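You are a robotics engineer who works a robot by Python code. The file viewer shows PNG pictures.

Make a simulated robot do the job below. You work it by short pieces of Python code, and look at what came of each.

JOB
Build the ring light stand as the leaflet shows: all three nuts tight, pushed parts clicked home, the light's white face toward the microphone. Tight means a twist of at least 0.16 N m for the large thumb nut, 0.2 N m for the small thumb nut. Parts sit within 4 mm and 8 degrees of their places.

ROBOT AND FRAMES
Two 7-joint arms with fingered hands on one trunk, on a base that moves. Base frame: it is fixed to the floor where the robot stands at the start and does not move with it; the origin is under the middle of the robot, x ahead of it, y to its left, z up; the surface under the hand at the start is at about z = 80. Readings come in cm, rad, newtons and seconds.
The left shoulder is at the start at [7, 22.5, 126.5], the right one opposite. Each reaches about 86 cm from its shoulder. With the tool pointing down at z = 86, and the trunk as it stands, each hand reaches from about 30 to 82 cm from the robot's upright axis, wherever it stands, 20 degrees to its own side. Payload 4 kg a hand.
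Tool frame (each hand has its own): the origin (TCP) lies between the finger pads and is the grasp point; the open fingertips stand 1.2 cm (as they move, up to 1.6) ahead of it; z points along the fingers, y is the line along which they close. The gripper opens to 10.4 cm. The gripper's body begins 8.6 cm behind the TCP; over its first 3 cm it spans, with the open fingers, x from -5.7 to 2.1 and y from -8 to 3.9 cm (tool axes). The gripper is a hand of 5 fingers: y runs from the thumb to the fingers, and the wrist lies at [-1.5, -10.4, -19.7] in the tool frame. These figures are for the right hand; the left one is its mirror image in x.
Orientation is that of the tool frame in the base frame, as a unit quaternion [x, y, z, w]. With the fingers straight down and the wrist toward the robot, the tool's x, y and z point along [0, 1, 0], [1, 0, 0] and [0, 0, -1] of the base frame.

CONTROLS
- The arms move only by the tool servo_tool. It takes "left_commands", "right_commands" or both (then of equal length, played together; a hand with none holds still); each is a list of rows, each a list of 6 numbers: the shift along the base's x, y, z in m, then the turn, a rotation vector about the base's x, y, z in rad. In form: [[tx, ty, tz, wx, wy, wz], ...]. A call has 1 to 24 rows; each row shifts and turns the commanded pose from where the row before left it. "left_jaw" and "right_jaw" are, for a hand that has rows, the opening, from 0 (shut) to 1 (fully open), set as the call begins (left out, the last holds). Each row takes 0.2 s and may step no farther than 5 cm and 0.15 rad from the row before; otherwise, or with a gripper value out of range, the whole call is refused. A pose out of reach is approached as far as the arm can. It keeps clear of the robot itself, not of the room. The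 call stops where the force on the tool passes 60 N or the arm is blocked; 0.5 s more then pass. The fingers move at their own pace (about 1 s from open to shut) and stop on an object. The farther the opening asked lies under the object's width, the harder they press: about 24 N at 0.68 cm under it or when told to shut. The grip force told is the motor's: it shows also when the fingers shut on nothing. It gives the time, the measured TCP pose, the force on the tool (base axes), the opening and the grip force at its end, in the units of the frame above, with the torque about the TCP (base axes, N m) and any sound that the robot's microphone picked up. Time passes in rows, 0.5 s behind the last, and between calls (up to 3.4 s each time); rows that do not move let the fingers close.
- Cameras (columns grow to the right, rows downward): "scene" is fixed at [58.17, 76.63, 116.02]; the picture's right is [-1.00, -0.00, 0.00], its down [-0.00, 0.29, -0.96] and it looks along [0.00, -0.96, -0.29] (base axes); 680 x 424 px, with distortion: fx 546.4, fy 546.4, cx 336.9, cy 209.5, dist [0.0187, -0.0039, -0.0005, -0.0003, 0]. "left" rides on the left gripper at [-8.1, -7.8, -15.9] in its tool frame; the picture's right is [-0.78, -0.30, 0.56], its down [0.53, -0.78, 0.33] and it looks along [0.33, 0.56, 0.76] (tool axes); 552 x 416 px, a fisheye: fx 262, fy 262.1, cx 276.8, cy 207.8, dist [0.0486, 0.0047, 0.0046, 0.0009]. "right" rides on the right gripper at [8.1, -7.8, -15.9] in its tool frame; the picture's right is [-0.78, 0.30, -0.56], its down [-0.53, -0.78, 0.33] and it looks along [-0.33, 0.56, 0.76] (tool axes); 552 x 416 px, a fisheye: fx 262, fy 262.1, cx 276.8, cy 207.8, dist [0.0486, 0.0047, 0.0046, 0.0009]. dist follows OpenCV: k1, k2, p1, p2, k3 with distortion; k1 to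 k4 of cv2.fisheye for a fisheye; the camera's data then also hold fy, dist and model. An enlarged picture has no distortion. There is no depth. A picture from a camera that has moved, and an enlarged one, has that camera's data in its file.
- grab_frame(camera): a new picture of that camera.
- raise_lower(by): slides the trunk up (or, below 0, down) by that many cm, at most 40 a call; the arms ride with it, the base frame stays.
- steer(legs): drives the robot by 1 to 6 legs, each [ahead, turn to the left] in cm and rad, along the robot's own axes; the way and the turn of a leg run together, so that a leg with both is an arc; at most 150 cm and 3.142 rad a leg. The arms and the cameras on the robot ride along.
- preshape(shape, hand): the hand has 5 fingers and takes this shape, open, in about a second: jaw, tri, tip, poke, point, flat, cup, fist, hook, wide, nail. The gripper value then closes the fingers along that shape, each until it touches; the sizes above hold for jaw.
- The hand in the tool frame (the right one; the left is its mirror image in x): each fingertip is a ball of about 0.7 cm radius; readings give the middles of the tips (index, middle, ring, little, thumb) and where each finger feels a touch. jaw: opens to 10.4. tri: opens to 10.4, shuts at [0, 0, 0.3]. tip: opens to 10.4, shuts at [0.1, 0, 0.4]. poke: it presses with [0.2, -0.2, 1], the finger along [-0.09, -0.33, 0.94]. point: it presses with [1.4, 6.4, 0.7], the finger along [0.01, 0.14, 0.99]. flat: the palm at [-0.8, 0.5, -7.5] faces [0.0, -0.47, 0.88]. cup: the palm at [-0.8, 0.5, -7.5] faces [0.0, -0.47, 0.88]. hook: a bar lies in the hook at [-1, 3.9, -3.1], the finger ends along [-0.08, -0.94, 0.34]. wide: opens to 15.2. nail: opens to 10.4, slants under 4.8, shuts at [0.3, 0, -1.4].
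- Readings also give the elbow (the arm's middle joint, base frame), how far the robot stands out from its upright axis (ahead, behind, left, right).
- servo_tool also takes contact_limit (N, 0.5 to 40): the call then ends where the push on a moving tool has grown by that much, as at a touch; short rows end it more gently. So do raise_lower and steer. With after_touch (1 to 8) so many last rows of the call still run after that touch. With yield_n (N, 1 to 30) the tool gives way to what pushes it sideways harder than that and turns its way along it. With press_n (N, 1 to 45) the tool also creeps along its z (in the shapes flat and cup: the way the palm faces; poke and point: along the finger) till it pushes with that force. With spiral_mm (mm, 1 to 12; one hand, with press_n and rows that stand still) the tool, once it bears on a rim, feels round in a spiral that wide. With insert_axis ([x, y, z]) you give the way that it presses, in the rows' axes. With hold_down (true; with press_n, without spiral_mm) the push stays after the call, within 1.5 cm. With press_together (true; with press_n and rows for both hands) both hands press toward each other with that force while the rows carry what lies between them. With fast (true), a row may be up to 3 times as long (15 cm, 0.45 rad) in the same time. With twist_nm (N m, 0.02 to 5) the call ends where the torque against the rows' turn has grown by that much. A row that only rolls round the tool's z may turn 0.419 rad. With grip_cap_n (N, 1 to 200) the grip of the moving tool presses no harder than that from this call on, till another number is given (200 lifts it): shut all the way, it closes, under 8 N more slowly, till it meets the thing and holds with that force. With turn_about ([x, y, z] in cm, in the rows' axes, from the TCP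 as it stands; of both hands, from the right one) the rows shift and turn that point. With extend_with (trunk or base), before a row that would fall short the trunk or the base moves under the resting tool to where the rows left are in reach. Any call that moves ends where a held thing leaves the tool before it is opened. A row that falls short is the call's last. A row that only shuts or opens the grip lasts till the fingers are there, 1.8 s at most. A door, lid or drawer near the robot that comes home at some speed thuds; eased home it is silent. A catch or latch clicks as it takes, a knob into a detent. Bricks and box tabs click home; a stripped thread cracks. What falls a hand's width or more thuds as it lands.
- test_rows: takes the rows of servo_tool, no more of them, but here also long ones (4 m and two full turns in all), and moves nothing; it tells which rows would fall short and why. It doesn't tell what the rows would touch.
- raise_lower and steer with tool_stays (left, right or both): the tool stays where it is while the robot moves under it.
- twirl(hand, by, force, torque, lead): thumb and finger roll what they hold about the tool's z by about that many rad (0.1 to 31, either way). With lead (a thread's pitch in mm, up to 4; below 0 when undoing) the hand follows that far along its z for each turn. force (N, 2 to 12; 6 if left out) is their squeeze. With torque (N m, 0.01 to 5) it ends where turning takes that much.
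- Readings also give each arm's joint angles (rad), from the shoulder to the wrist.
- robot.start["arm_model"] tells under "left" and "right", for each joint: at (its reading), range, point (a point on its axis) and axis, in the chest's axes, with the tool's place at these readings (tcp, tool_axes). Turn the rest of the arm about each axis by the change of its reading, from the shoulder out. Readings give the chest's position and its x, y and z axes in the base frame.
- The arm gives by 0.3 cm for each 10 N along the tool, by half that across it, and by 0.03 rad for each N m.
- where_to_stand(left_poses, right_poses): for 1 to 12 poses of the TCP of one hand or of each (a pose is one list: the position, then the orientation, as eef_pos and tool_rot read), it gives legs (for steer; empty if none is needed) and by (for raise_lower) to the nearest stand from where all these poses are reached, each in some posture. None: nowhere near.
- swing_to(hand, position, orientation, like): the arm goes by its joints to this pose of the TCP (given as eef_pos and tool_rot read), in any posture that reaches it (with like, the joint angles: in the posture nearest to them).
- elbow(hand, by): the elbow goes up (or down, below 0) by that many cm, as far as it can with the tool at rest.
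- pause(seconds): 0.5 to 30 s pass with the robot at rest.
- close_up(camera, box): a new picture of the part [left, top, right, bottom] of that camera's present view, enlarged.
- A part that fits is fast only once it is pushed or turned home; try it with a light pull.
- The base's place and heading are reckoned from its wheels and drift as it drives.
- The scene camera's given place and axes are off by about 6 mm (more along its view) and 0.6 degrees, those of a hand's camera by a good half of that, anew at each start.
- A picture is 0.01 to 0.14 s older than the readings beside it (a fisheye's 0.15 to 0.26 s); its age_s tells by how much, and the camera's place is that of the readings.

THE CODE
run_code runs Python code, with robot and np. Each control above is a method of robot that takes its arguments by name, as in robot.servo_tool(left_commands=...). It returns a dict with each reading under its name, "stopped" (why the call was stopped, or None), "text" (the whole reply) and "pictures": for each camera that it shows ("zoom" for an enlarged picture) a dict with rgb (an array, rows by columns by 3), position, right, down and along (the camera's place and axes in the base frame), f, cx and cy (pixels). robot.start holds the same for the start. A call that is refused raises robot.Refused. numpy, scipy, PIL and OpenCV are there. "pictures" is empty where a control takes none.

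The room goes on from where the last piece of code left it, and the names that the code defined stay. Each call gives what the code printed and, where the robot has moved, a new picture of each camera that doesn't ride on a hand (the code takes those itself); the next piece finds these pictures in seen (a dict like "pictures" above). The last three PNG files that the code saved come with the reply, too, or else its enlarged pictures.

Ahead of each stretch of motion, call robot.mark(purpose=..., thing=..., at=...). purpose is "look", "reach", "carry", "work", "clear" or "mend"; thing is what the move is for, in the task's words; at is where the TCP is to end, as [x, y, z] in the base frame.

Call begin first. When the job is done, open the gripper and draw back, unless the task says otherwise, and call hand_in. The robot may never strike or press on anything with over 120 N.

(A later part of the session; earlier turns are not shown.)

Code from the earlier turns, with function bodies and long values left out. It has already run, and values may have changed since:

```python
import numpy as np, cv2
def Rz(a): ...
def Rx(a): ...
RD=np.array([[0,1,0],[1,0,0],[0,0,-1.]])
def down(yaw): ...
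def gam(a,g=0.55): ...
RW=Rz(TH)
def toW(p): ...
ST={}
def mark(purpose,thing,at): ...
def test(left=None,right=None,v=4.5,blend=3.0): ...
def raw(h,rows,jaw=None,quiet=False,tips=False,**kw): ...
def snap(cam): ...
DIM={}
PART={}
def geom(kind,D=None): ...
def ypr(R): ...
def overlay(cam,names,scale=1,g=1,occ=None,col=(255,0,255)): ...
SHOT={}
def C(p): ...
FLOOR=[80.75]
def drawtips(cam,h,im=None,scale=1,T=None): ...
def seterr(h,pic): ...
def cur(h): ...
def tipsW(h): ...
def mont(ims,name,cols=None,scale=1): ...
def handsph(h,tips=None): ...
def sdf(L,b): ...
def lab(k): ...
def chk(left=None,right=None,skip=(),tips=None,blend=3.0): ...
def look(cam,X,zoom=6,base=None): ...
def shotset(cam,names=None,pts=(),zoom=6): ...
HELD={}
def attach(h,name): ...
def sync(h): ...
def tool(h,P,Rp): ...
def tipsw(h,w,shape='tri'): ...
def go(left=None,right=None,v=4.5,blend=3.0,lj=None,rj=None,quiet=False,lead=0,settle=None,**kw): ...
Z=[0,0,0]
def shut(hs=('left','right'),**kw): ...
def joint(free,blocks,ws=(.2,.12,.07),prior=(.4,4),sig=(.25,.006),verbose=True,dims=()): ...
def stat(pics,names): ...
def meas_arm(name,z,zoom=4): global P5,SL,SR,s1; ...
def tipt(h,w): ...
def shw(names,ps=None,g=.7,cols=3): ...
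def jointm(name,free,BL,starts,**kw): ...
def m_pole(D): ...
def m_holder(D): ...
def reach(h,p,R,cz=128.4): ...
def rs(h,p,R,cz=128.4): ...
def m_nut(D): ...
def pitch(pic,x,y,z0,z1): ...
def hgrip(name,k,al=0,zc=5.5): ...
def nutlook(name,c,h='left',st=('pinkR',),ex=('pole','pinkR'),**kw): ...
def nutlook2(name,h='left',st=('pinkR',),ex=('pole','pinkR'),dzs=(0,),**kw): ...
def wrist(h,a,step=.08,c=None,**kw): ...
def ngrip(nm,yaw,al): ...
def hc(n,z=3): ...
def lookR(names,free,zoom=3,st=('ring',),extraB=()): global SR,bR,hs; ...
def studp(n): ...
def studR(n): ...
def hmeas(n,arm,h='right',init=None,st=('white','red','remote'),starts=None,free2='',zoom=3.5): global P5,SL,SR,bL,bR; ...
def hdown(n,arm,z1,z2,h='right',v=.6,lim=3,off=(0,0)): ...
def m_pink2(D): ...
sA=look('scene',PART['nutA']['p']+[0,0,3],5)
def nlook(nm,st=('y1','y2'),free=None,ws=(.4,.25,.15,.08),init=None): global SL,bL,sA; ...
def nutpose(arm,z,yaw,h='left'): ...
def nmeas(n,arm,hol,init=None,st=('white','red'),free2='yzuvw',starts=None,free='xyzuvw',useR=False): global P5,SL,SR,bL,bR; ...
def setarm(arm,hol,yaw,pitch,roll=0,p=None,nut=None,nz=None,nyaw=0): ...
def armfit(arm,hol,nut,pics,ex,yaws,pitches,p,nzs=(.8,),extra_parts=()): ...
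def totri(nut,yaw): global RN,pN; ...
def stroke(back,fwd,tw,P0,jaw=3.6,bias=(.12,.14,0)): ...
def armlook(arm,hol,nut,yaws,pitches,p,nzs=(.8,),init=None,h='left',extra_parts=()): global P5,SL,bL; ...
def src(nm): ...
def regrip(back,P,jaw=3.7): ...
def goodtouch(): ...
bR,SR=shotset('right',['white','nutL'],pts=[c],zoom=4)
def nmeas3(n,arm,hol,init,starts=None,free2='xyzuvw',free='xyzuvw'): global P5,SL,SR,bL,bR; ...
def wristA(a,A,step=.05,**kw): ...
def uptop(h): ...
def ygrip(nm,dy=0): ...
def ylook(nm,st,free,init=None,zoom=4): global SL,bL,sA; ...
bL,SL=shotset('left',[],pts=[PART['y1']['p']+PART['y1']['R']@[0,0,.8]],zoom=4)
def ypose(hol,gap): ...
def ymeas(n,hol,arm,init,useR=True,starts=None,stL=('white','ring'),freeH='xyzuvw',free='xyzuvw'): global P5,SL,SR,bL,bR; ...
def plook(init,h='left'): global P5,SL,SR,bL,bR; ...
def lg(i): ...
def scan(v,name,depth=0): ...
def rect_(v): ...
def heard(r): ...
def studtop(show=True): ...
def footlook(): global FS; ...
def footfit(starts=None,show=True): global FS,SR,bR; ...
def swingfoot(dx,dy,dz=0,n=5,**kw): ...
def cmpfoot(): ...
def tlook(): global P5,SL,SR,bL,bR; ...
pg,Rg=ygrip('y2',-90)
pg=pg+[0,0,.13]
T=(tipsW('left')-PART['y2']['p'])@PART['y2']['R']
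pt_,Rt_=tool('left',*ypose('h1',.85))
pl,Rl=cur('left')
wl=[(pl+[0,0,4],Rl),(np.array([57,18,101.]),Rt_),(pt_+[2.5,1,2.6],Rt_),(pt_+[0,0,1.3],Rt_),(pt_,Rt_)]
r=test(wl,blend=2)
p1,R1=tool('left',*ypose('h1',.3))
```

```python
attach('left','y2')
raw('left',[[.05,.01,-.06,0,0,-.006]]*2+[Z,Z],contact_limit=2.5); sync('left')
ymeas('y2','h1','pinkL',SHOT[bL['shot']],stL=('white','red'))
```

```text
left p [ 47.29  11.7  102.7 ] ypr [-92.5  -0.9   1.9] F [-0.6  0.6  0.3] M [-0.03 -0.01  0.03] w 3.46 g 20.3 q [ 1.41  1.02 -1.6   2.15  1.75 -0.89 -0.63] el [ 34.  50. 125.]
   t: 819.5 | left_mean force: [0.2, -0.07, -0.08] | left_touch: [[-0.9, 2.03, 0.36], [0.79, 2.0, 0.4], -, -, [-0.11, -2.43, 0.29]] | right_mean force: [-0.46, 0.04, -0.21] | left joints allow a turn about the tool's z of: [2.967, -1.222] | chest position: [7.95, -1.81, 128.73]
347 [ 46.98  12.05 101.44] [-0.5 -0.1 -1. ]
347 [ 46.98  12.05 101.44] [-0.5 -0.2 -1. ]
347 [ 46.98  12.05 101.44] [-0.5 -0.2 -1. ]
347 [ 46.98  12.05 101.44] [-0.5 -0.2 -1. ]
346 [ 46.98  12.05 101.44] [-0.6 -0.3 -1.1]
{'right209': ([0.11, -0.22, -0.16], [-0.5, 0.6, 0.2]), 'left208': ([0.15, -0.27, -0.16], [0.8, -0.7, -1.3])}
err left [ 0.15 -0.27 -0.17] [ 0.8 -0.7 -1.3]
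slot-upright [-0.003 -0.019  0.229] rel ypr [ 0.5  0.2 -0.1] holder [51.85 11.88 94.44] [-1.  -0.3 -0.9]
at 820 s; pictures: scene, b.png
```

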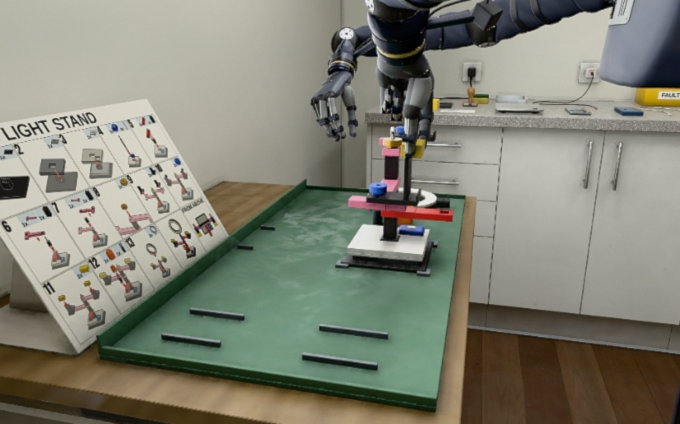

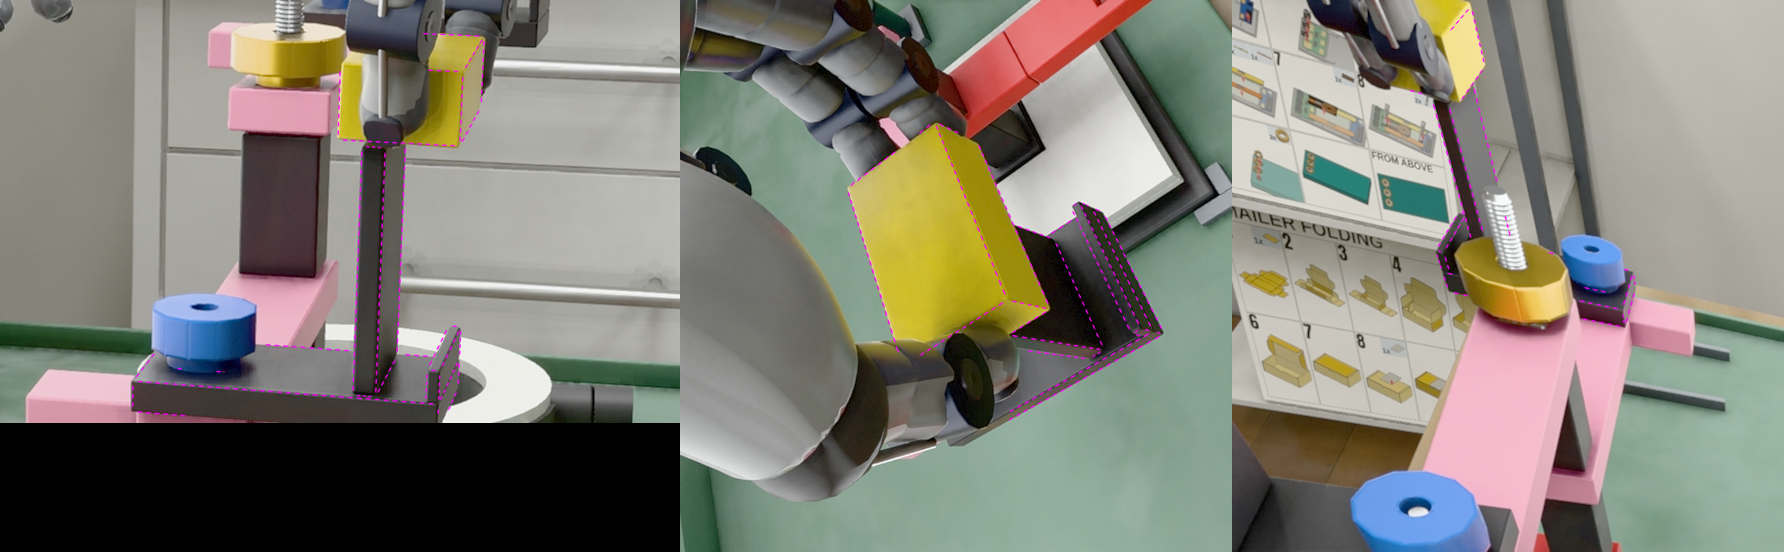

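```python
attach('left','y2'); A=PART['h1']['R'][:,2]; z0=cur('left')[0].copy()
r=raw('left',[list(-A*.125)]*13+[Z],tips=True,contact_limit=2.5); sync('left'); print((cur('left')[0]-z0).round(2))
ymeas('y2','h1','pinkL',SHOT[bL['shot']],stL=('white','red'),starts=[(PART['y2']['p']+[0,0,dz],PART['y2']['R']) for dz in (0,.25,-.2)])
```

```text
left p [ 47.19  11.81 101.01] ypr [-92.6  -0.9   1.9] F [-0.1  1.3  0.9] M [-0.    0.01  0.03] w 3.46 g 20.0 q [ 1.37  1.02 -1.61  2.14  1.72 -0.87 -0.64] el [ 33.  50. 125.]
  tips [[-0.96, 2.37, 0.37], [0.91, 2.38, 0.37], [2.53, -0.39, -6.63], [3.7, -0.6, -7.09], [-0.04, -2.89, 0.29]]
   t: 822.9 | left_touch: [[-0.87, 1.98, 0.38], [0.79, 1.89, 0.41], -, -, [-0.01, -2.46, 0.33]] | left joints allow a turn about the tool's z of: [2.967, -2.793] | chest position: [7.94, -1.79, 128.73] | stopped in row 14 (left hand): the force on the tool changed by as much as was asked; the commanded pose now lies on the row's line, as far along as the tool got
[ 0.02  0.04 -1.58]
332 [46.96 12.12 99.96] [-1.1  0.2 -1.1]
329 [46.97 12.11 99.94] [-1.1  0.2 -1.3]
329 [46.97 12.11 99.94] [-1.1  0.2 -1.3]
{'left210': ([0.22, -0.28, -0.07], [-0.9, 1.3, 1.0]), 'right211': ([0.1, -0.17, -0.12], [-1.9, 0.6, -0.2])}
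err left [ 0.21 -0.28 -0.08] [-0.9  1.3  1. ]
slot-upright [ 0.008 -0.064 -1.078] rel ypr [0.1 0.6 0.7] holder [51.81 11.91 94.26] [-1.1 -0.3 -1.9]
at 823 s; pictures: scene, b.png
```

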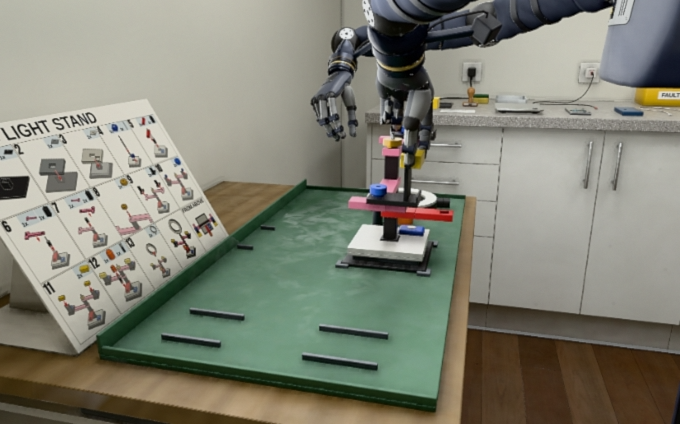

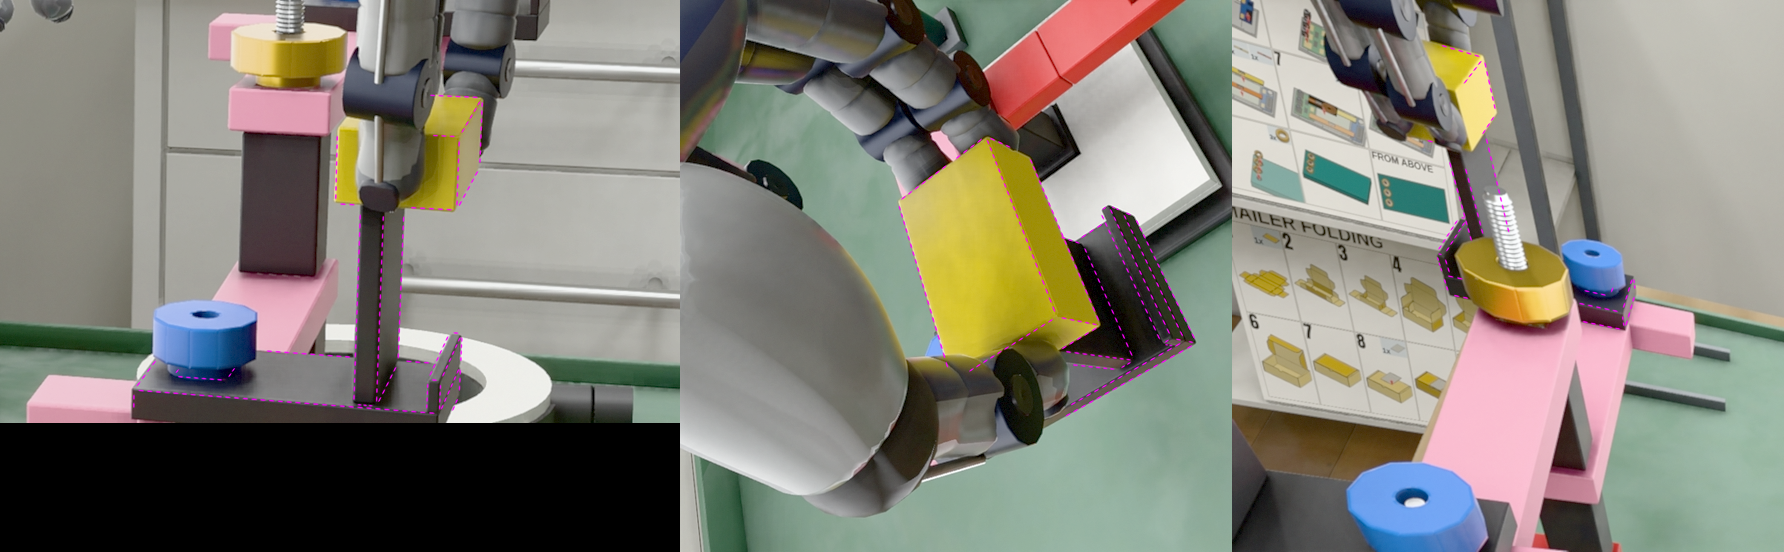

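```python
mark('work','yellow clamp',cur('left')[0])
for i in range(3):
    r=raw('left',[[0,.03,-.06,-.004,0,0]]*2+[Z],quiet=True); print('F',ST['left']['F'].round(1),(cur('left')[0]-z0).round(2),heard(r))
    if heard(r) or ST['left']['F'][2]>3.3: break
```

```text
F [-0.8  1.3  0.5] [ 0.09  0.05 -1.54] []
F [-0.4  1.7  2. ] [ 0.08  0.08 -1.67] []
F [-0.7  0.3  2.1] [ 0.02  0.06 -1.75] []
at 825 s; pictures: scene
```

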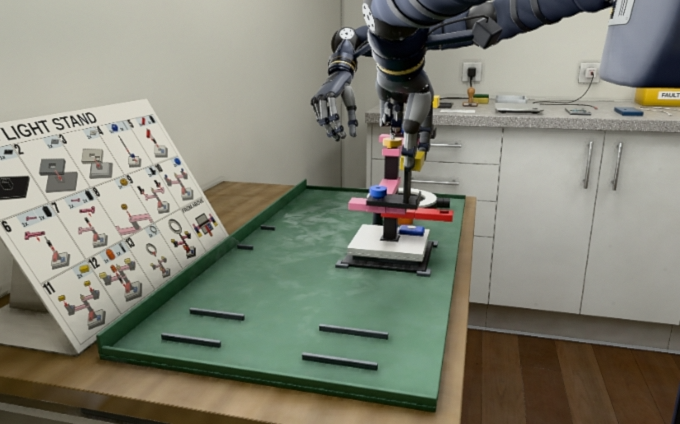

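```python
def meanF(h='left'):
    v=ST['r'].get(h+'_mean force'); return RW.T@np.array(v) if v is not None else ST[h]['F']
for i in range(4):
    r=raw('left',[[0,-.045,-.05]]*2+[Z,Z,Z],quiet=True); F=meanF(); print('F',F.round(1),'lever',round(F[2]*12.6-F[1]*7.5),(cur('left')[0]-z0).round(2),heard(r))
    if heard(r) or F[2]>4.0 or F[2]*12.6-F[1]*7.5>27: break
studtop()
```

```text
F [-1.   2.6  2.5] lever 12 [-0.    0.1  -1.86] ['heard: snap']
at 826 s; pictures: scene, a.png
```

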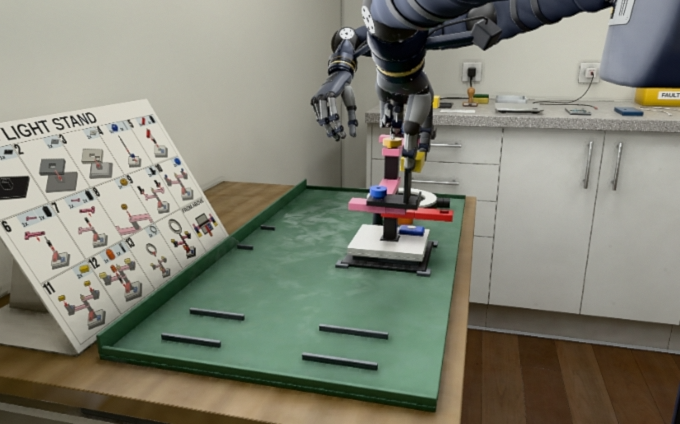

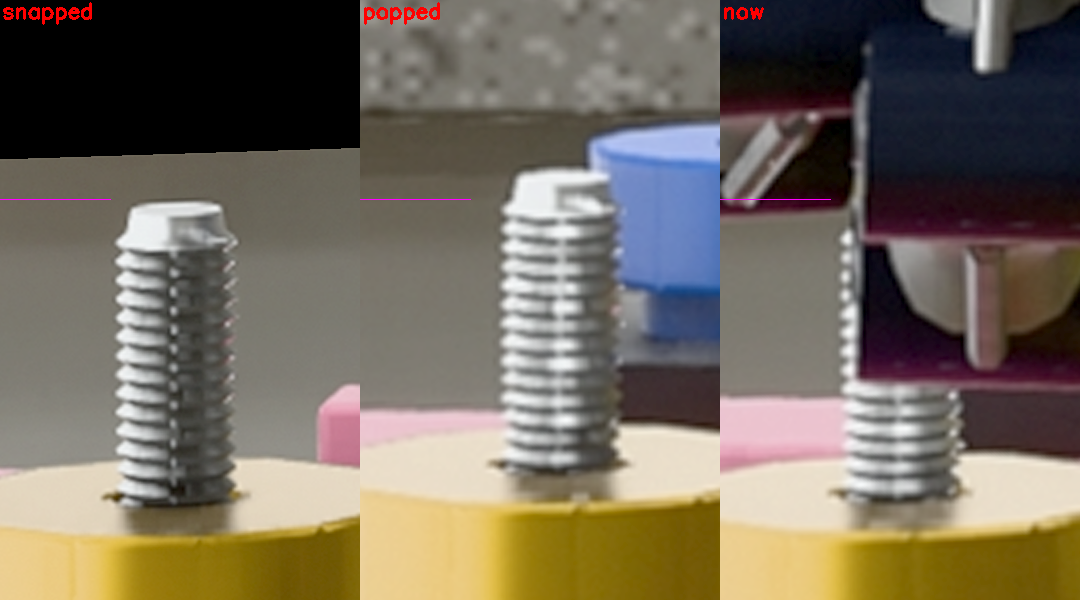

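```python
HELD.pop('left',None); pl,Rl=cur('left')
pk=np.array([52,21,108.]); Rk=down(-90)
wl=[(pl+[0,0,3.0],Rl),(pk,Rk)]
mark('clear','yellow clamp',pk)
r=raw('left',[Z,Z,Z],jaw=6.0/10.4)
PART['y2']['p'],PART['y2']['R']=ypose('h1',-1.17)
chk(wl,blend=1.5); r=test(wl,blend=1.5)
r=go(wl,v=3,blend=1.5); studtop()
a=look('scene',[49,0,100],3.2); b=snap('left'); c_=snap('right'); mont([gam(p['rgb'],.7) for p in (a,b,c_)],'b.png',3)
```

```text
left p [ 47.12  11.84 100.47] ypr [-92.3  -2.3   1.9] F [-0.4  0.1 -1.1] M [0.01 0.   0.01] w 5.97 g 0.0 q [ 1.35  1.03 -1.61  2.13  1.74 -0.84 -0.68] el [ 33.  50. 124.]
   t: 827.9 | left_mean force: [-0.07, 0.55, 0.56] | right_mean force: [-0.27, 0.1, 0.03] | left joints allow a turn about the tool's z of: [2.967, -2.793] | chest position: [7.81, -1.88, 128.47]
clear left {'y2': (0.46, 'thumb8', 3), 'h1': (0.92, 'thumb8', 2)}
7 rows: every row is in reach
left fingertips at the last pose, as now bent (base frame): [[53.6, 5.3, 107.8], [55.3, 4.9, 107.8], [57.9, 8.8, 113.8], [59.0, 8.6, 114.4], [56.3, 12.5, 107.9]]
left p [ 52.15  20.89 108.18] ypr [-90.4  -0.3   0.2] F [0.4 0.6 0. ] M [ 0.    0.   -0.01] w 6.01 g 0.1 q [ 1.48  1.15 -1.48  1.94  2.03 -1.14 -0.91] el [ 30.  52. 128.]
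   t: 830.2 | left_mean force: [0.26, 0.52, 0.02] | right_mean force: [-0.25, 0.25, -0.22] | left joints allow a turn about the tool's z of: [2.618, -3.142] | chest position: [7.84, -1.93, 128.7]
at 830 s; pictures: scene, a.png, b.png
```

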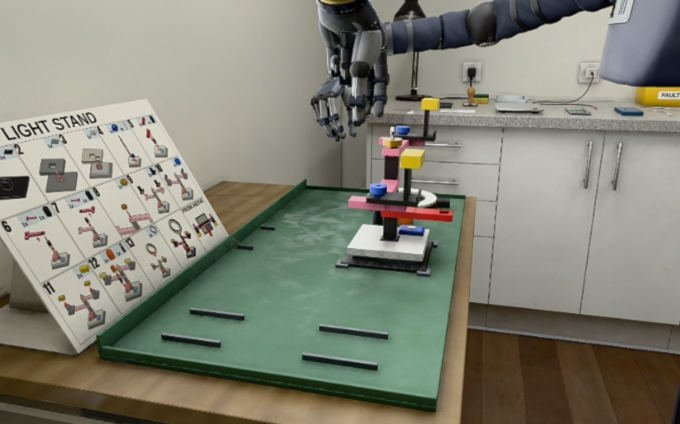

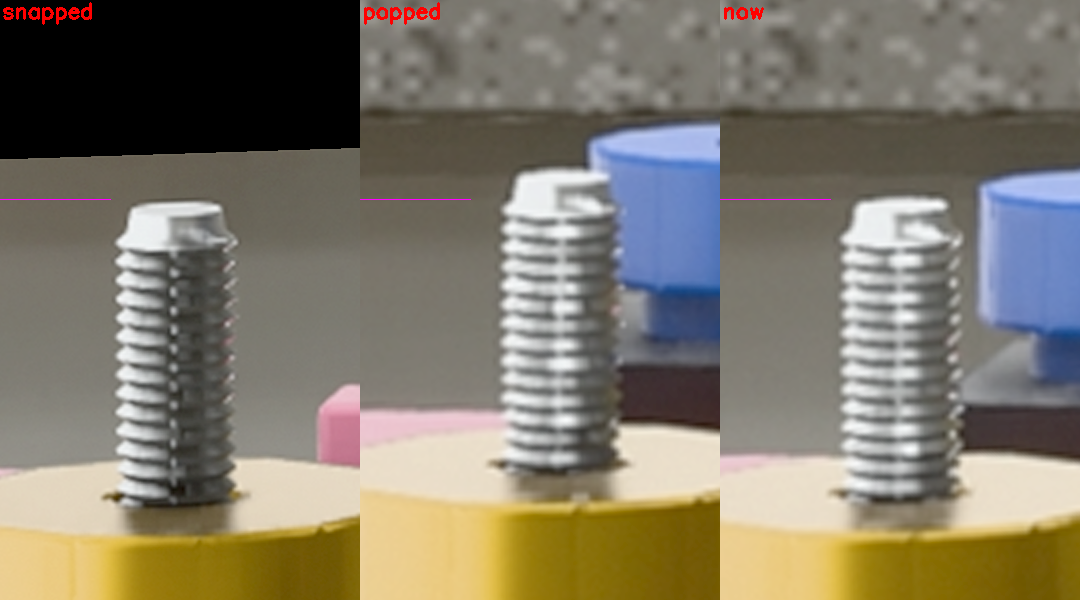

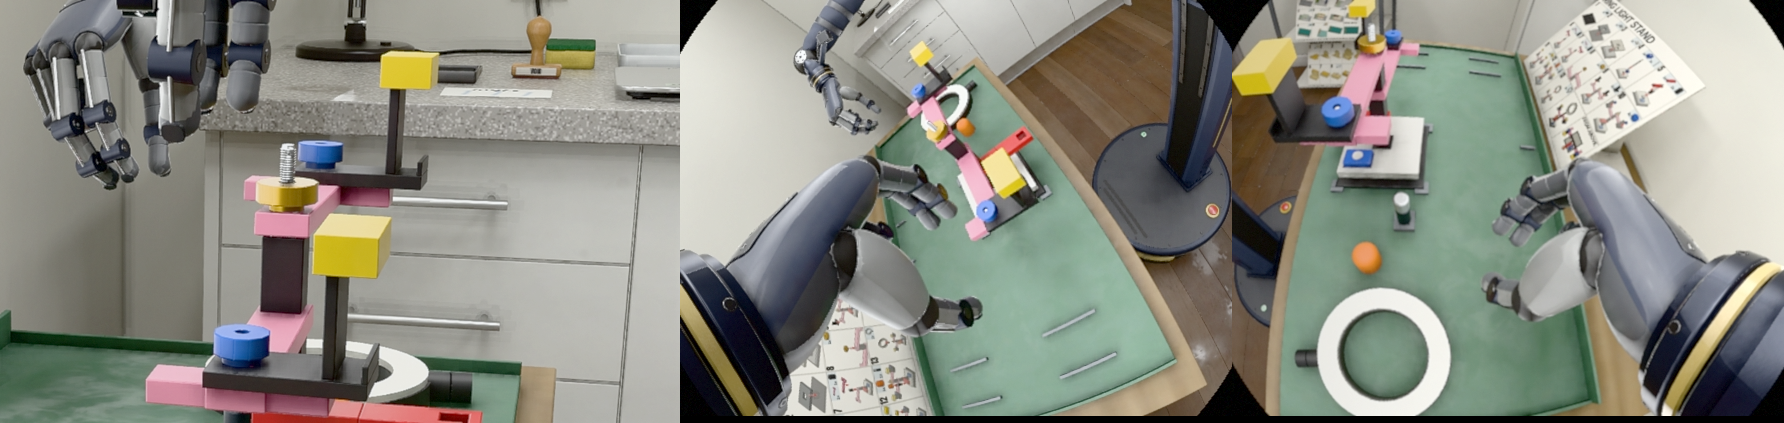

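```python
for k in ('mic','mstand','foam','ring','red'): print(k,{a:round(float(b),2) for a,b in DIM[k].items()},PART[k]['p'].round(2),ypr(PART[k]['R']).round(1))
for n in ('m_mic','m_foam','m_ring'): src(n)
def mind(h,p,R,tips,skip=()):
    S=handsph(h,tips); X=p+S[:,:3]@R.T; best=(9,None)
    for n,pt in PART.items():
        if n in skip: continue
        g=geom(pt['kind']); L=(X-pt['p'])@pt['R']; d=np.min([sdf(L,b) for b in g[1]],0)
        if pt['kind']=='ring': d=np.maximum(d,-sdf(L,g[2][0]))
        d=d-S[:,3]
        if d.min()<best[0]: best=(round(float(d.min()),1),n+':'+lab(int(d.argmin())))
    d=X[:,2]-S[:,3]-FLOOR[0]
    if d.min()<best[0]: best=(round(float(d.min()),1),'floor:'+lab(int(d.argmin())))
    return best
pm=np.array([56.27,-13.14,85.3]); ps=np.array([42.8,-.65,92.6])
for yaw in (-30,0,20,40,60):
    for al in (20,35,50,65):
        R=Rz(yaw)@Rx(al)@RD; T=tipsw('right',3.4)
        a=[mind('right',pm+[0,0,dz],R,T,('mic',)) for dz in (0,2.2)]; b=mind('right',ps,R,T,('mic',))
        if min(a[0][0],a[1][0],b[0])>.3: print(yaw,al,a,b,np.round(rs('right',pm,R),2),np.round(rs('right',ps,R),2))
```

```text
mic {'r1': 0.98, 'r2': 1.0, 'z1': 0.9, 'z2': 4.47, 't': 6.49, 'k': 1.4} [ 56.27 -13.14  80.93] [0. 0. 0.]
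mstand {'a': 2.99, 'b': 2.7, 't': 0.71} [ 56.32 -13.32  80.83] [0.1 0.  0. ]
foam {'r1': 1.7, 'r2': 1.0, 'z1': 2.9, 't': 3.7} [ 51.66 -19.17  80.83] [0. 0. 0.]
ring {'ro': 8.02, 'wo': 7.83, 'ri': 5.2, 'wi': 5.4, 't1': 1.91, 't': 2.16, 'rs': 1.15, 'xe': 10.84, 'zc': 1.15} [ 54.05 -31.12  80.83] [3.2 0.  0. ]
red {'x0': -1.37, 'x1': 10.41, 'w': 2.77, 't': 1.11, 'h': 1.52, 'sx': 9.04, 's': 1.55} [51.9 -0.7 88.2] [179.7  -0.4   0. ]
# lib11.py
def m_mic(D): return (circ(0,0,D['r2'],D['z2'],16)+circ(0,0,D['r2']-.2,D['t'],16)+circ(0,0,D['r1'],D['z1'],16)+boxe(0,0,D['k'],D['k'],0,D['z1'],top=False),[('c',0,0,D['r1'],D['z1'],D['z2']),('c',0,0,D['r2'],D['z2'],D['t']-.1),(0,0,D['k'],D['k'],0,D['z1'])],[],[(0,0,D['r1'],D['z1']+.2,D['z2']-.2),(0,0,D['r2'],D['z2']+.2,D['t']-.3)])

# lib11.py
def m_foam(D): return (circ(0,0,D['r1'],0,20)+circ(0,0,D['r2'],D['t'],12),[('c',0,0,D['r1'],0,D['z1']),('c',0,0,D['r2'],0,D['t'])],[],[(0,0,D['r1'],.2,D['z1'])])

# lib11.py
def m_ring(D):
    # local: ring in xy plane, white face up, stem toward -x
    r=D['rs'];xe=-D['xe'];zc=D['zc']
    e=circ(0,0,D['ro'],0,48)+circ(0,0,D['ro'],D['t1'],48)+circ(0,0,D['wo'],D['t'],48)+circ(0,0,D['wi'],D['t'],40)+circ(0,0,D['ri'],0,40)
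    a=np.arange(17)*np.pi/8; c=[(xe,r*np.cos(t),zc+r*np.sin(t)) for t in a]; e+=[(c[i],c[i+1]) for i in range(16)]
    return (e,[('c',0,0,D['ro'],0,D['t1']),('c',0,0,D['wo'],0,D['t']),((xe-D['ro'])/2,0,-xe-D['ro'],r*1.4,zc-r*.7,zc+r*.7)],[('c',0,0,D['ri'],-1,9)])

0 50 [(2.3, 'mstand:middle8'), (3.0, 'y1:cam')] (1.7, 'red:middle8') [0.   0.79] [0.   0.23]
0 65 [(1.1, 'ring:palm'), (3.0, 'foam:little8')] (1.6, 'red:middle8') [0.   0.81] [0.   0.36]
at 830 s; pictures: none, as the robot has not moved
```

```python
Rm=Rx(55)@RD; pm=PART['mic']['p']+[0,0,4.7]-Rm@[0,0,.35]; T=tipsw('right',4.0)
pre=pm-Rm[:,2]*3.2
wr=[(np.array([62,-24,94.]),Rz(30)@Rx(42)@RD),(pre-Rm[:,2]*3,Rm),(pre,Rm)]
chk(None,wr+[(pm,Rm)],tips=T,blend=2); r=test(None,wr+[(pm,Rm)],blend=2)
print(mind('right',pm,Rm,T,('mic',)),rs('right',pm,Rm))
ps=pm+[42.8-56.27,-.65+13.14,88.5-80.93]; print(mind('right',ps,Rm,T,('mic',)),rs('right',ps,Rm))
```

```text
clear right {'mic': (1.0, 'thumb8', 29)}
15 rows: every row is in reach
right fingertips at the last pose, as now bent (base frame): [[53.9, -25.2, 86.8], [53.6, -26.2, 85.3], [49.6, -31.2, 87.4], [49.1, -32.3, 86.9], [49.5, -24.9, 86.1]]
(2.7, 'foam:thumb5') (0.0, 0.82)
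(1.2, 'h2:palm') (0.0, 0.24)
at 830 s; pictures: scene
```

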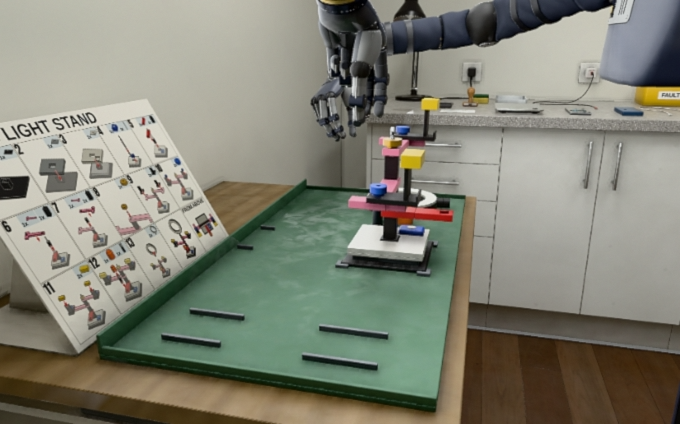

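```python
for yaw in (0,-7,-14):
    for al in (52,57,62):
        R=Rz(yaw)@Rx(al)@RD; p=PART['mic']['p']+[0,0,4.7]-R@[0,0,.35]; q=p+[42.8-56.27,-.65+13.14,88.5-80.93]
        print(yaw,al,[mind('right',p+[0,0,dz],R,T,('mic',)) for dz in (0,2.5)],[mind('right',q+[0,0,dz],R,T,('mic',)) for dz in (0,2)],np.round(rs('right',q,R),2))
```

```text
0 52 [(2.9, 'mstand:middle8'), (3.9, 'y1:cam')] [(1.2, 'h2:palm'), (0.2, 'h2:palm')] [0.   0.22]
0 57 [(2.6, 'foam:thumb5'), (4.4, 'foam:little8')] [(1.3, 'h2:palm'), (0.3, 'h2:palm')] [0.   0.26]
0 62 [(1.9, 'ring:palm'), (3.9, 'foam:little8')] [(1.3, 'h2:palm'), (0.4, 'h2:palm')] [0.  0.3]
-7 52 [(2.4, 'foam:little8'), (2.8, 'y1:cam')] [(1.5, 'h2:palm'), (0.8, 'h2:palm')] [0.   0.19]
-7 57 [(1.9, 'foam:little8'), (3.8, 'foam:little7')] [(1.7, 'h2:palm'), (1.0, 'h2:palm')] [0.   0.23]
-7 62 [(1.5, 'foam:little8'), (3.3, 'foam:little8')] [(1.6, 'h2:palm'), (1.0, 'h2:palm')] [0.   0.27]
-14 52 [(1.8, 'foam:little8'), (1.6, 'y1:cam')] [(2.2, 'h2:palm'), (1.8, 'h2:palm')] [0.   0.18]
-14 57 [(1.3, 'foam:little8'), (3.0, 'y1:cam')] [(2.3, 'h2:palm'), (1.9, 'h2:palm')] [0.   0.21]
-14 62 [(0.8, 'foam:little8'), (2.8, 'foam:little7')] [(2.2, 'h2:palm'), (1.9, 'h2:palm')] [0.   0.25]
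at 830 s; pictures: none, as the robot has not moved
```

```python
Rm=Rz(-12)@Rx(56)@RD; pm=PART['mic']['p']+[0,0,4.75]-Rm@[0,0,.35]
pre=pm-Rm[:,2]*2.6+[0,0,.3]
wr=[(np.array([62,-24,94.]),Rz(25)@Rx(44)@RD),(pre-Rm[:,2]*2.5+[1,0,.5],Rm),(pre,Rm)]
chk(None,wr+[(pm,Rm)],tips=T,blend=2); r=test(None,wr+[(pm,Rm)],blend=2)
def mlook(nm,st,free,init,pt=None,zoom=4):
    global bR,SR,sA
    pt=PART[nm]['p']+[0,0,3] if pt is None else pt
    bR,SR=shotset('right',list(st),pts=[pt],zoom=zoom); SHOT[bR['shot']]=np.array(init,float)
    sA=look('scene',pt,6); sA['occ']=list(PART)
    joint(free,[(SR[0],nm),(sA,nm)]+[(SR[0],k) for k in st]+stat(SR,st),ws=(.5,.3,.15,.08),prior=(.4,8)); seterr('right',bR)
    mont([drawtips(C(p),'right',overlay(C(p),[nm]+list(st),1,.7)) for p in (SR[0],sA)],'b.png',2,scale=1.4)
    print('tips-part (hand yaw frame)',((tipsW('right')-PART[nm]['p'])@Rz(ypr(cur('right')[1]@RD.T)[0]))[[0,1,4]].round(2).tolist())
if 'every row' in r['text']:
    mark('reach','microphone',pm)
    go(None,wr,v=3.5,blend=2,rj=4.0/10.4)
    mlook('mic',['mstand','white','foam'],{},[0,0,0,0,0,0])
```

```text
clear right {'mic': (1.0, 'thumb8', 29)}
16 rows: every row is in reach
right fingertips at the last pose, as now bent (base frame): [[53.9, -25.7, 86.8], [53.4, -26.6, 85.3], [48.4, -30.6, 87.3], [47.7, -31.6, 86.8], [49.7, -24.5, 86.2]]
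right p [ 55.69 -15.31  87.76] ypr [-12.2  -0.   55.9] F [-0.3 -0.2 -0.7] M [0.03 0.05 0.  ] w 4.06 g 0.0 q [ 0.64  1.07 -1.48  1.87  2.33  0.32 -0.1 ] el [ 26. -50. 115.]
   t: 834.5 | left_mean force: [0.07, 0.26, -0.02] | right_mean force: [0.21, -0.25, 0.03] | right joints allow a turn about the tool's z of: [0.349, 0.0] | chest position: [7.9, -1.93, 128.59]
score 103 {'right212': ([0.01, -0.03, -0.19], [-9.1, -0.6, -1.4])} {}
err right [ 0.03 -0.18 -0.25] [-9.1 -0.6 -1.4]
tips-part (hand yaw frame) [[2.62, -1.07, 7.48], [2.55, -2.18, 5.98], [-2.99, -1.83, 6.84]]
at 835 s; pictures: scene, b.png
```

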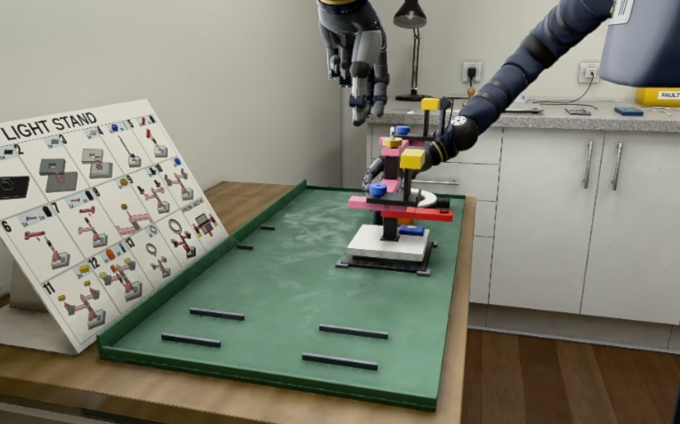

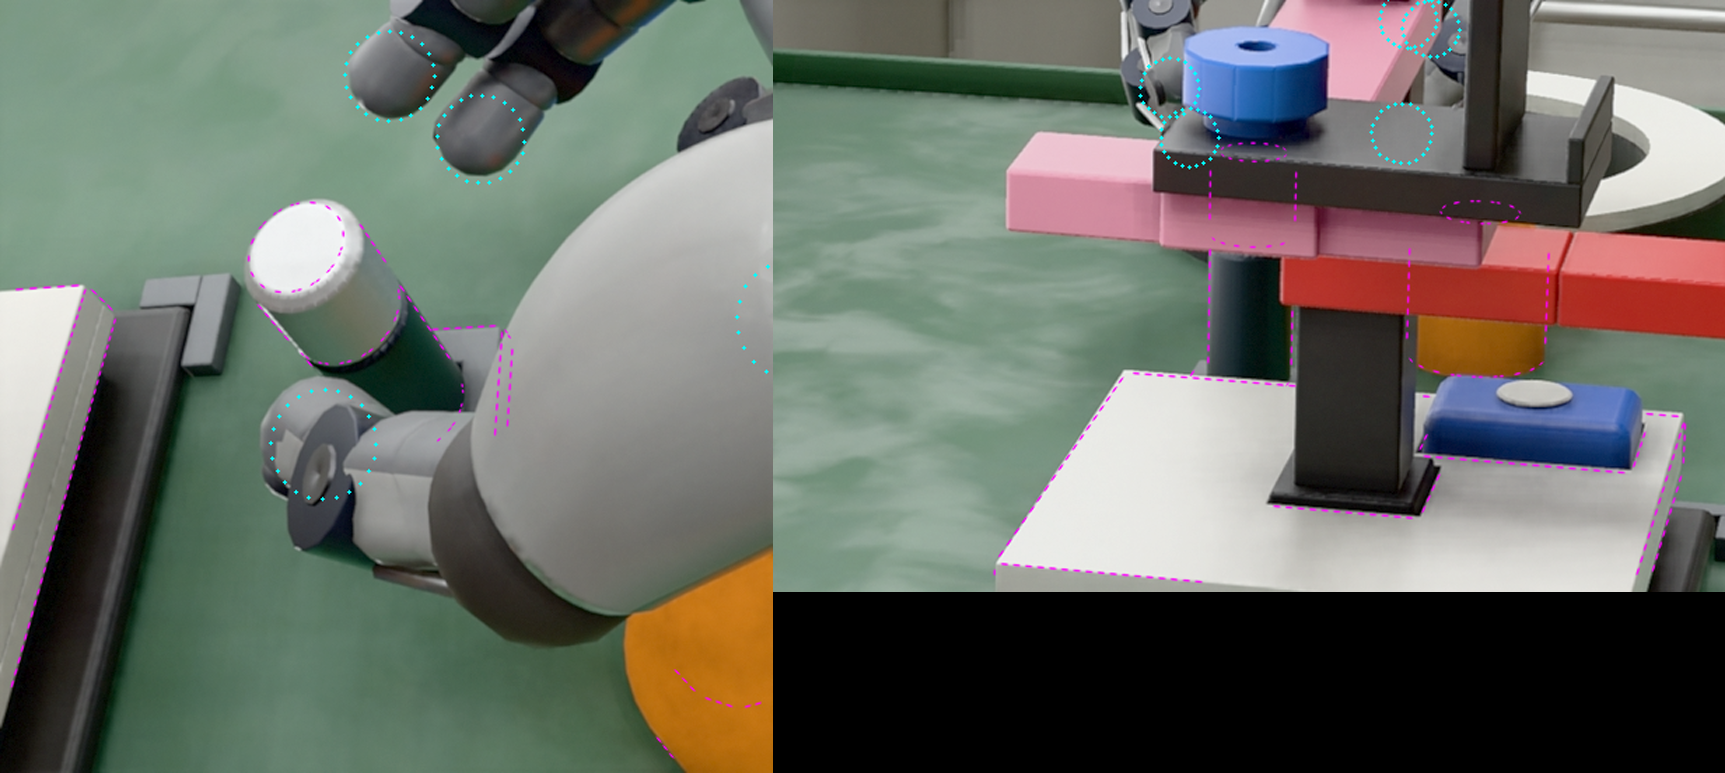

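```python
c_=(tipsW('right')[[0,1]].mean(0)+tipsW('right')[4])/2; d=PART['mic']['p']+[0,0,4.75]-c_; print(d.round(2),(pm-cur('right')[0]).round(2))
go(None,[(cur('right')[0]+d+[-.05,0,0],Rm)],v=.7,contact_limit=2.5)
mlook('mic',['mstand','white'],{},SHOT[bR['shot']])
```

```text
[ 0.56  1.65 -2.04] [ 0.51  1.64 -2.  ]
right p [ 56.32 -13.47  85.79] ypr [-12.1   0.1  56.2] F [ 0.3 -0.8 -0.3] M [ 0.   -0.02  0.02] w 4.06 g 0.0 q [ 0.6   0.99 -1.45  1.79  2.27  0.32 -0.06] el [ 27. -49. 113.]
   t: 836.8 | left_mean force: [-0.04, -0.08, -0.44] | right_mean force: [-0.13, -0.08, -0.3] | right joints allow a turn about the tool's z of: [0.349, 0.0] | chest position: [7.9, -1.93, 128.59]
score 87 {'right213': ([-0.06, -0.01, -0.07], [-9.0, 2.1, -0.7])} {}
err right [-0.09 -0.16 -0.15] [-9.   2.1 -0.7]
tips-part (hand yaw frame) [[2.77, 0.61, 5.48], [2.68, -0.48, 3.97], [-2.85, -0.14, 4.89]]
at 837 s; pictures: scene, b.png
```

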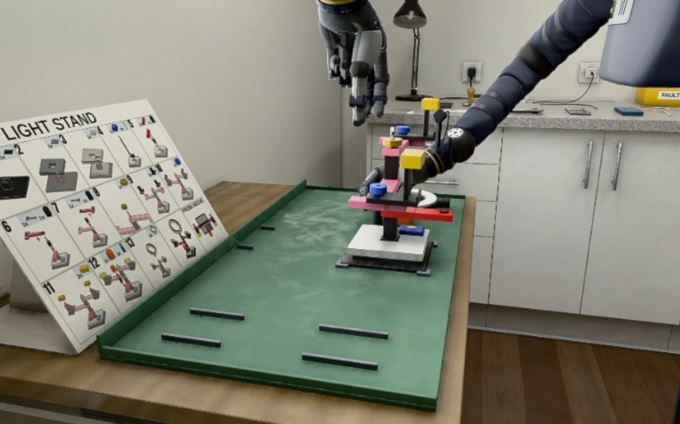

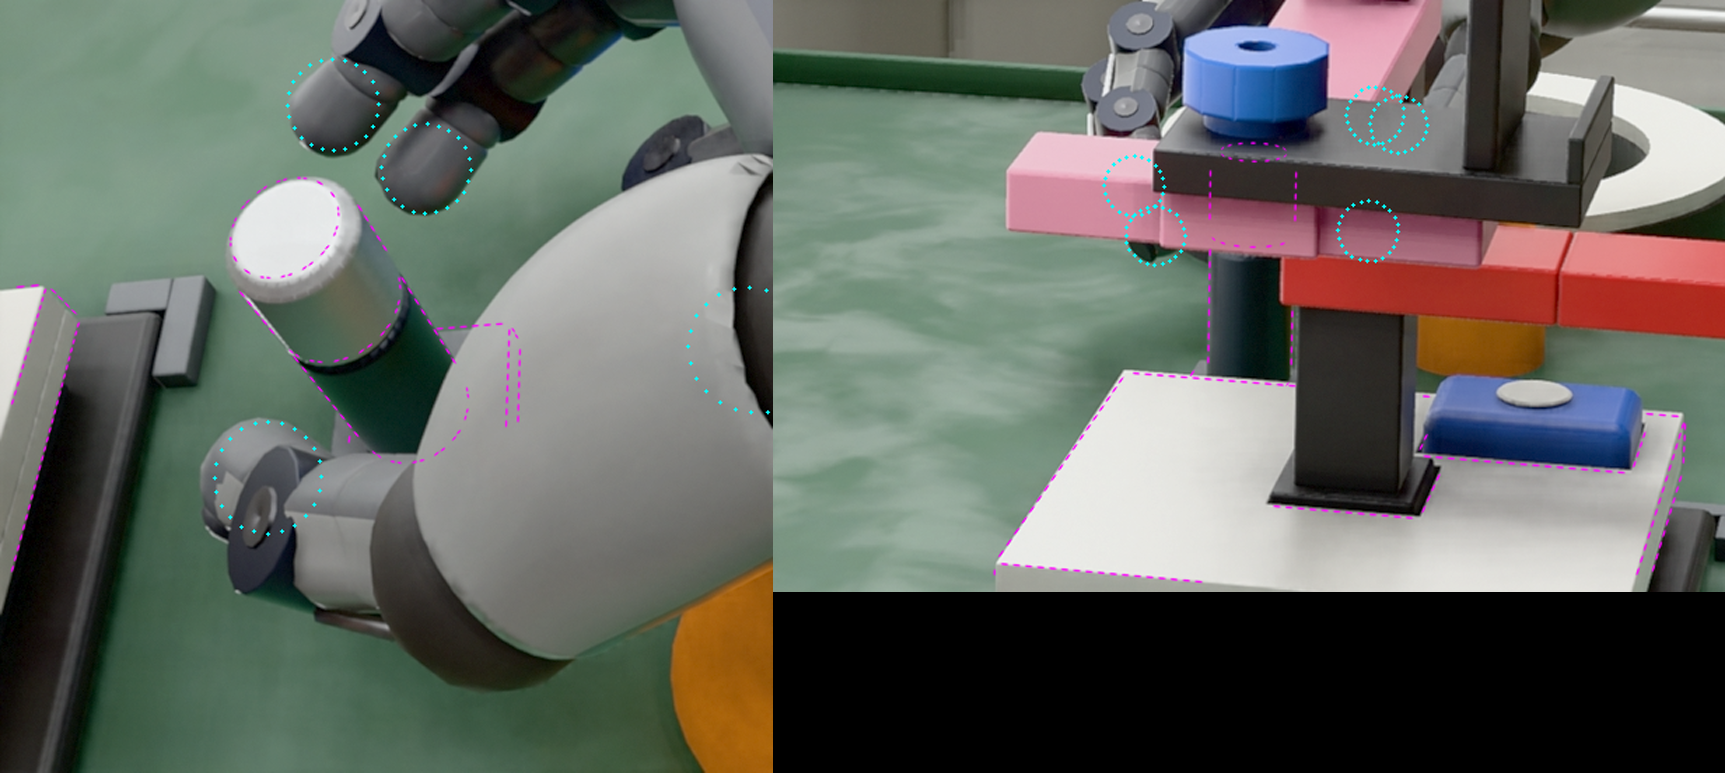

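```python
shut(['right'],grip_cap_n=7.5)
mlook('mic',['mstand','white'],{'mic':'xyzuv'},SHOT[bR['shot']])
```

```text
right p [ 56.19 -13.46  85.9 ] ypr [-12.1   0.3  56.2] F [-0.8 -0.3 -0.8] M [ 0.03 -0.02 -0.01] w 1.75 g 2.0 q [ 0.6   0.99 -1.45  1.79  2.27  0.32 -0.06] el [ 27. -49. 113.]
  tips [[0.9, 1.0, 0.36], [-0.88, 1.29, 0.31], [-2.47, -0.69, -5.41], [-3.6, -0.83, -6.17], [-0.05, -2.15, 0.29]]
   t: 838.3 | left_mean force: [0.09, -0.02, 0.11] | right_mean force: [0.02, 0.06, 0.16] | right_touch: [[0.68, 0.54, 0.19], -, -, -, [0.07, -1.39, 0.28]] | right joints allow a turn about the tool's z of: [0.349, 0.0] | chest position: [7.9, -1.92, 128.59]
mic [ 56.304 -13.02   80.886] [-0.05 -5.29  1.14]
score 94 {'right214': ([-0.16, -0.22, -0.27], [3.9, 0.5, -5.1])} {}
err right [-0.13 -0.21 -0.24] [ 3.9  0.5 -5.1]
tips-part (hand yaw frame) [[0.96, 0.28, 5.47], [1.24, -0.73, 4.01], [-2.19, -0.3, 4.73]]
at 838 s; pictures: scene, b.png
```

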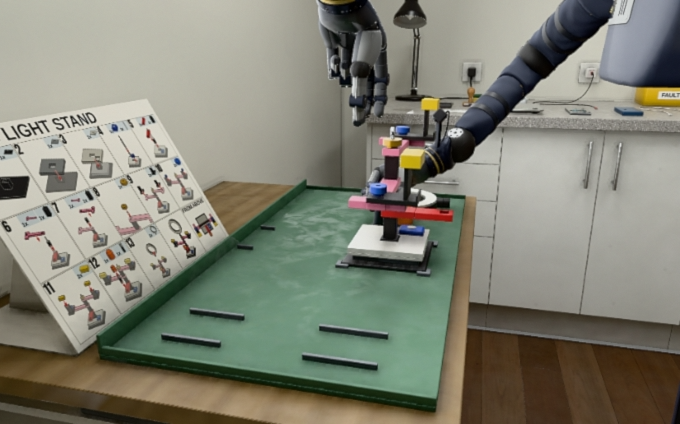

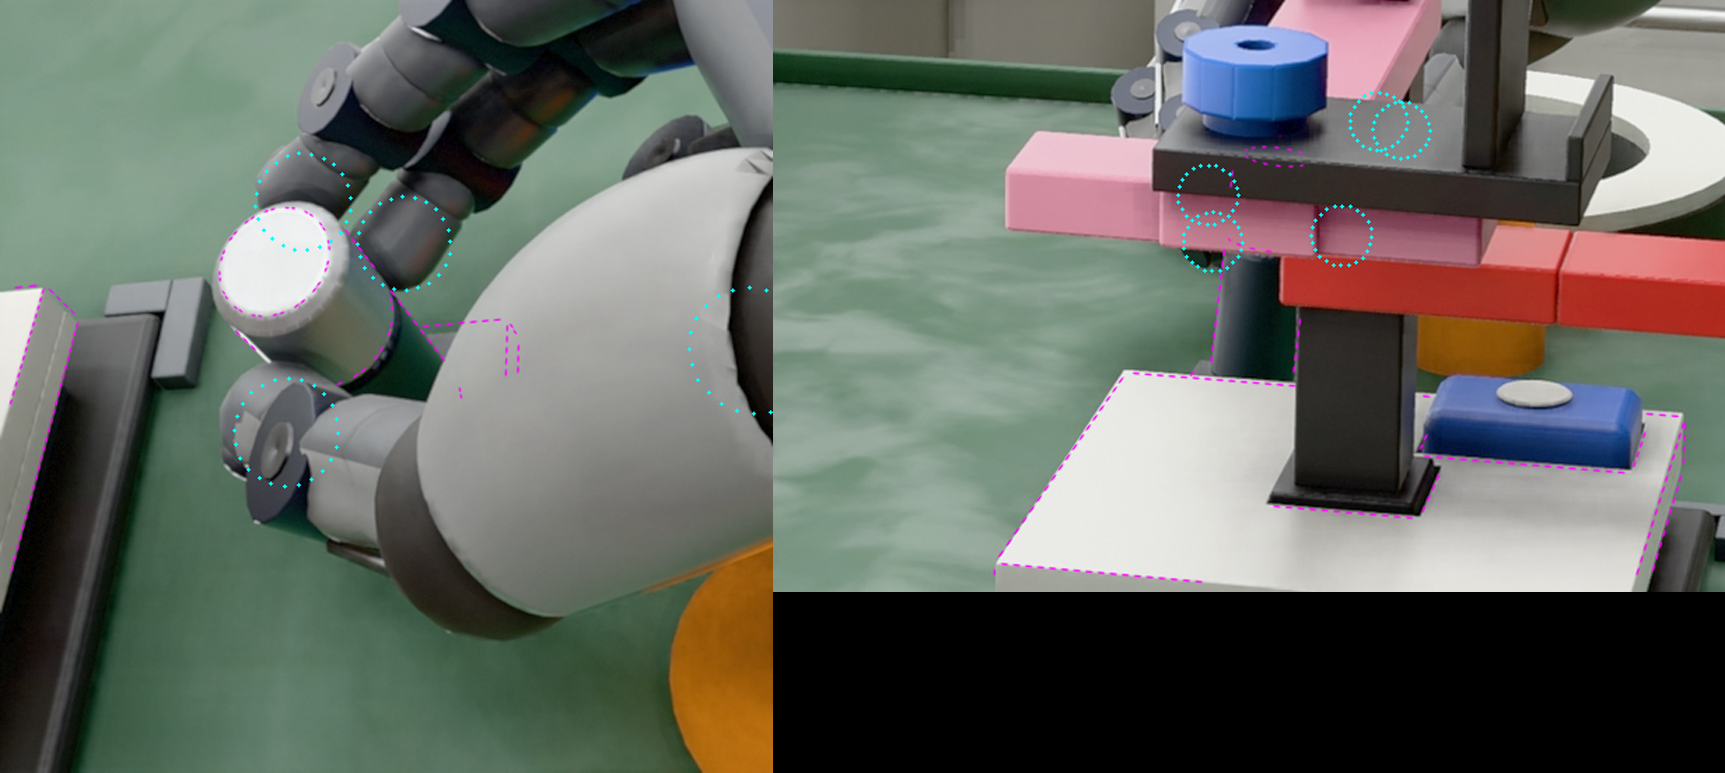

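```python
raw('right',[[.1,-.02,0]]*3+[Z,Z,Z],jaw=0.0,tips=True,grip_cap_n=12)
mlook('mic',['mstand','white'],{'mic':'xyzuv'},[-.05,-.08,-.12,-.005,0,-.002])
```

```text
right p [ 56.28 -13.57  85.76] ypr [-12.3   0.6  56.9] F [-1.5  0.5  0.3] M [0.01 0.03 0.02] w 1.48 g 11.3 q [ 0.6   0.99 -1.44  1.78  2.26  0.31 -0.06] el [ 27. -49. 112.]
  tips [[0.9, 1.0, 0.36], [-0.8, 1.22, 0.27], [-2.5, -0.6, -6.42], [-3.76, -0.62, -6.95], [0.02, -1.76, 0.29]]
   t: 839.7 | left_mean force: [0.17, -0.18, 0.42] | right_mean force: [-0.52, 0.35, 0.02] | right_touch: [[0.77, 0.56, 0.23], [-0.79, 0.66, 0.56], -, -, [0.14, -1.27, 0.3]] | right joints allow a turn about the tool's z of: [0.349, 0.0] | chest position: [7.89, -1.92, 128.59]
mic [ 56.443 -12.989  80.848] [-0.25 -4.75  3.42]
score 97 {'right215': ([-0.15, -0.15, -0.33], [4.8, -0.0, -5.4])} {}
err right [-0.11 -0.12 -0.29] [ 4.8 -0.  -5.4]
tips-part (hand yaw frame) [[0.98, 0.28, 5.41], [1.18, -0.72, 4.03], [-1.79, -0.26, 4.74]]
at 840 s; pictures: scene, b.png
```

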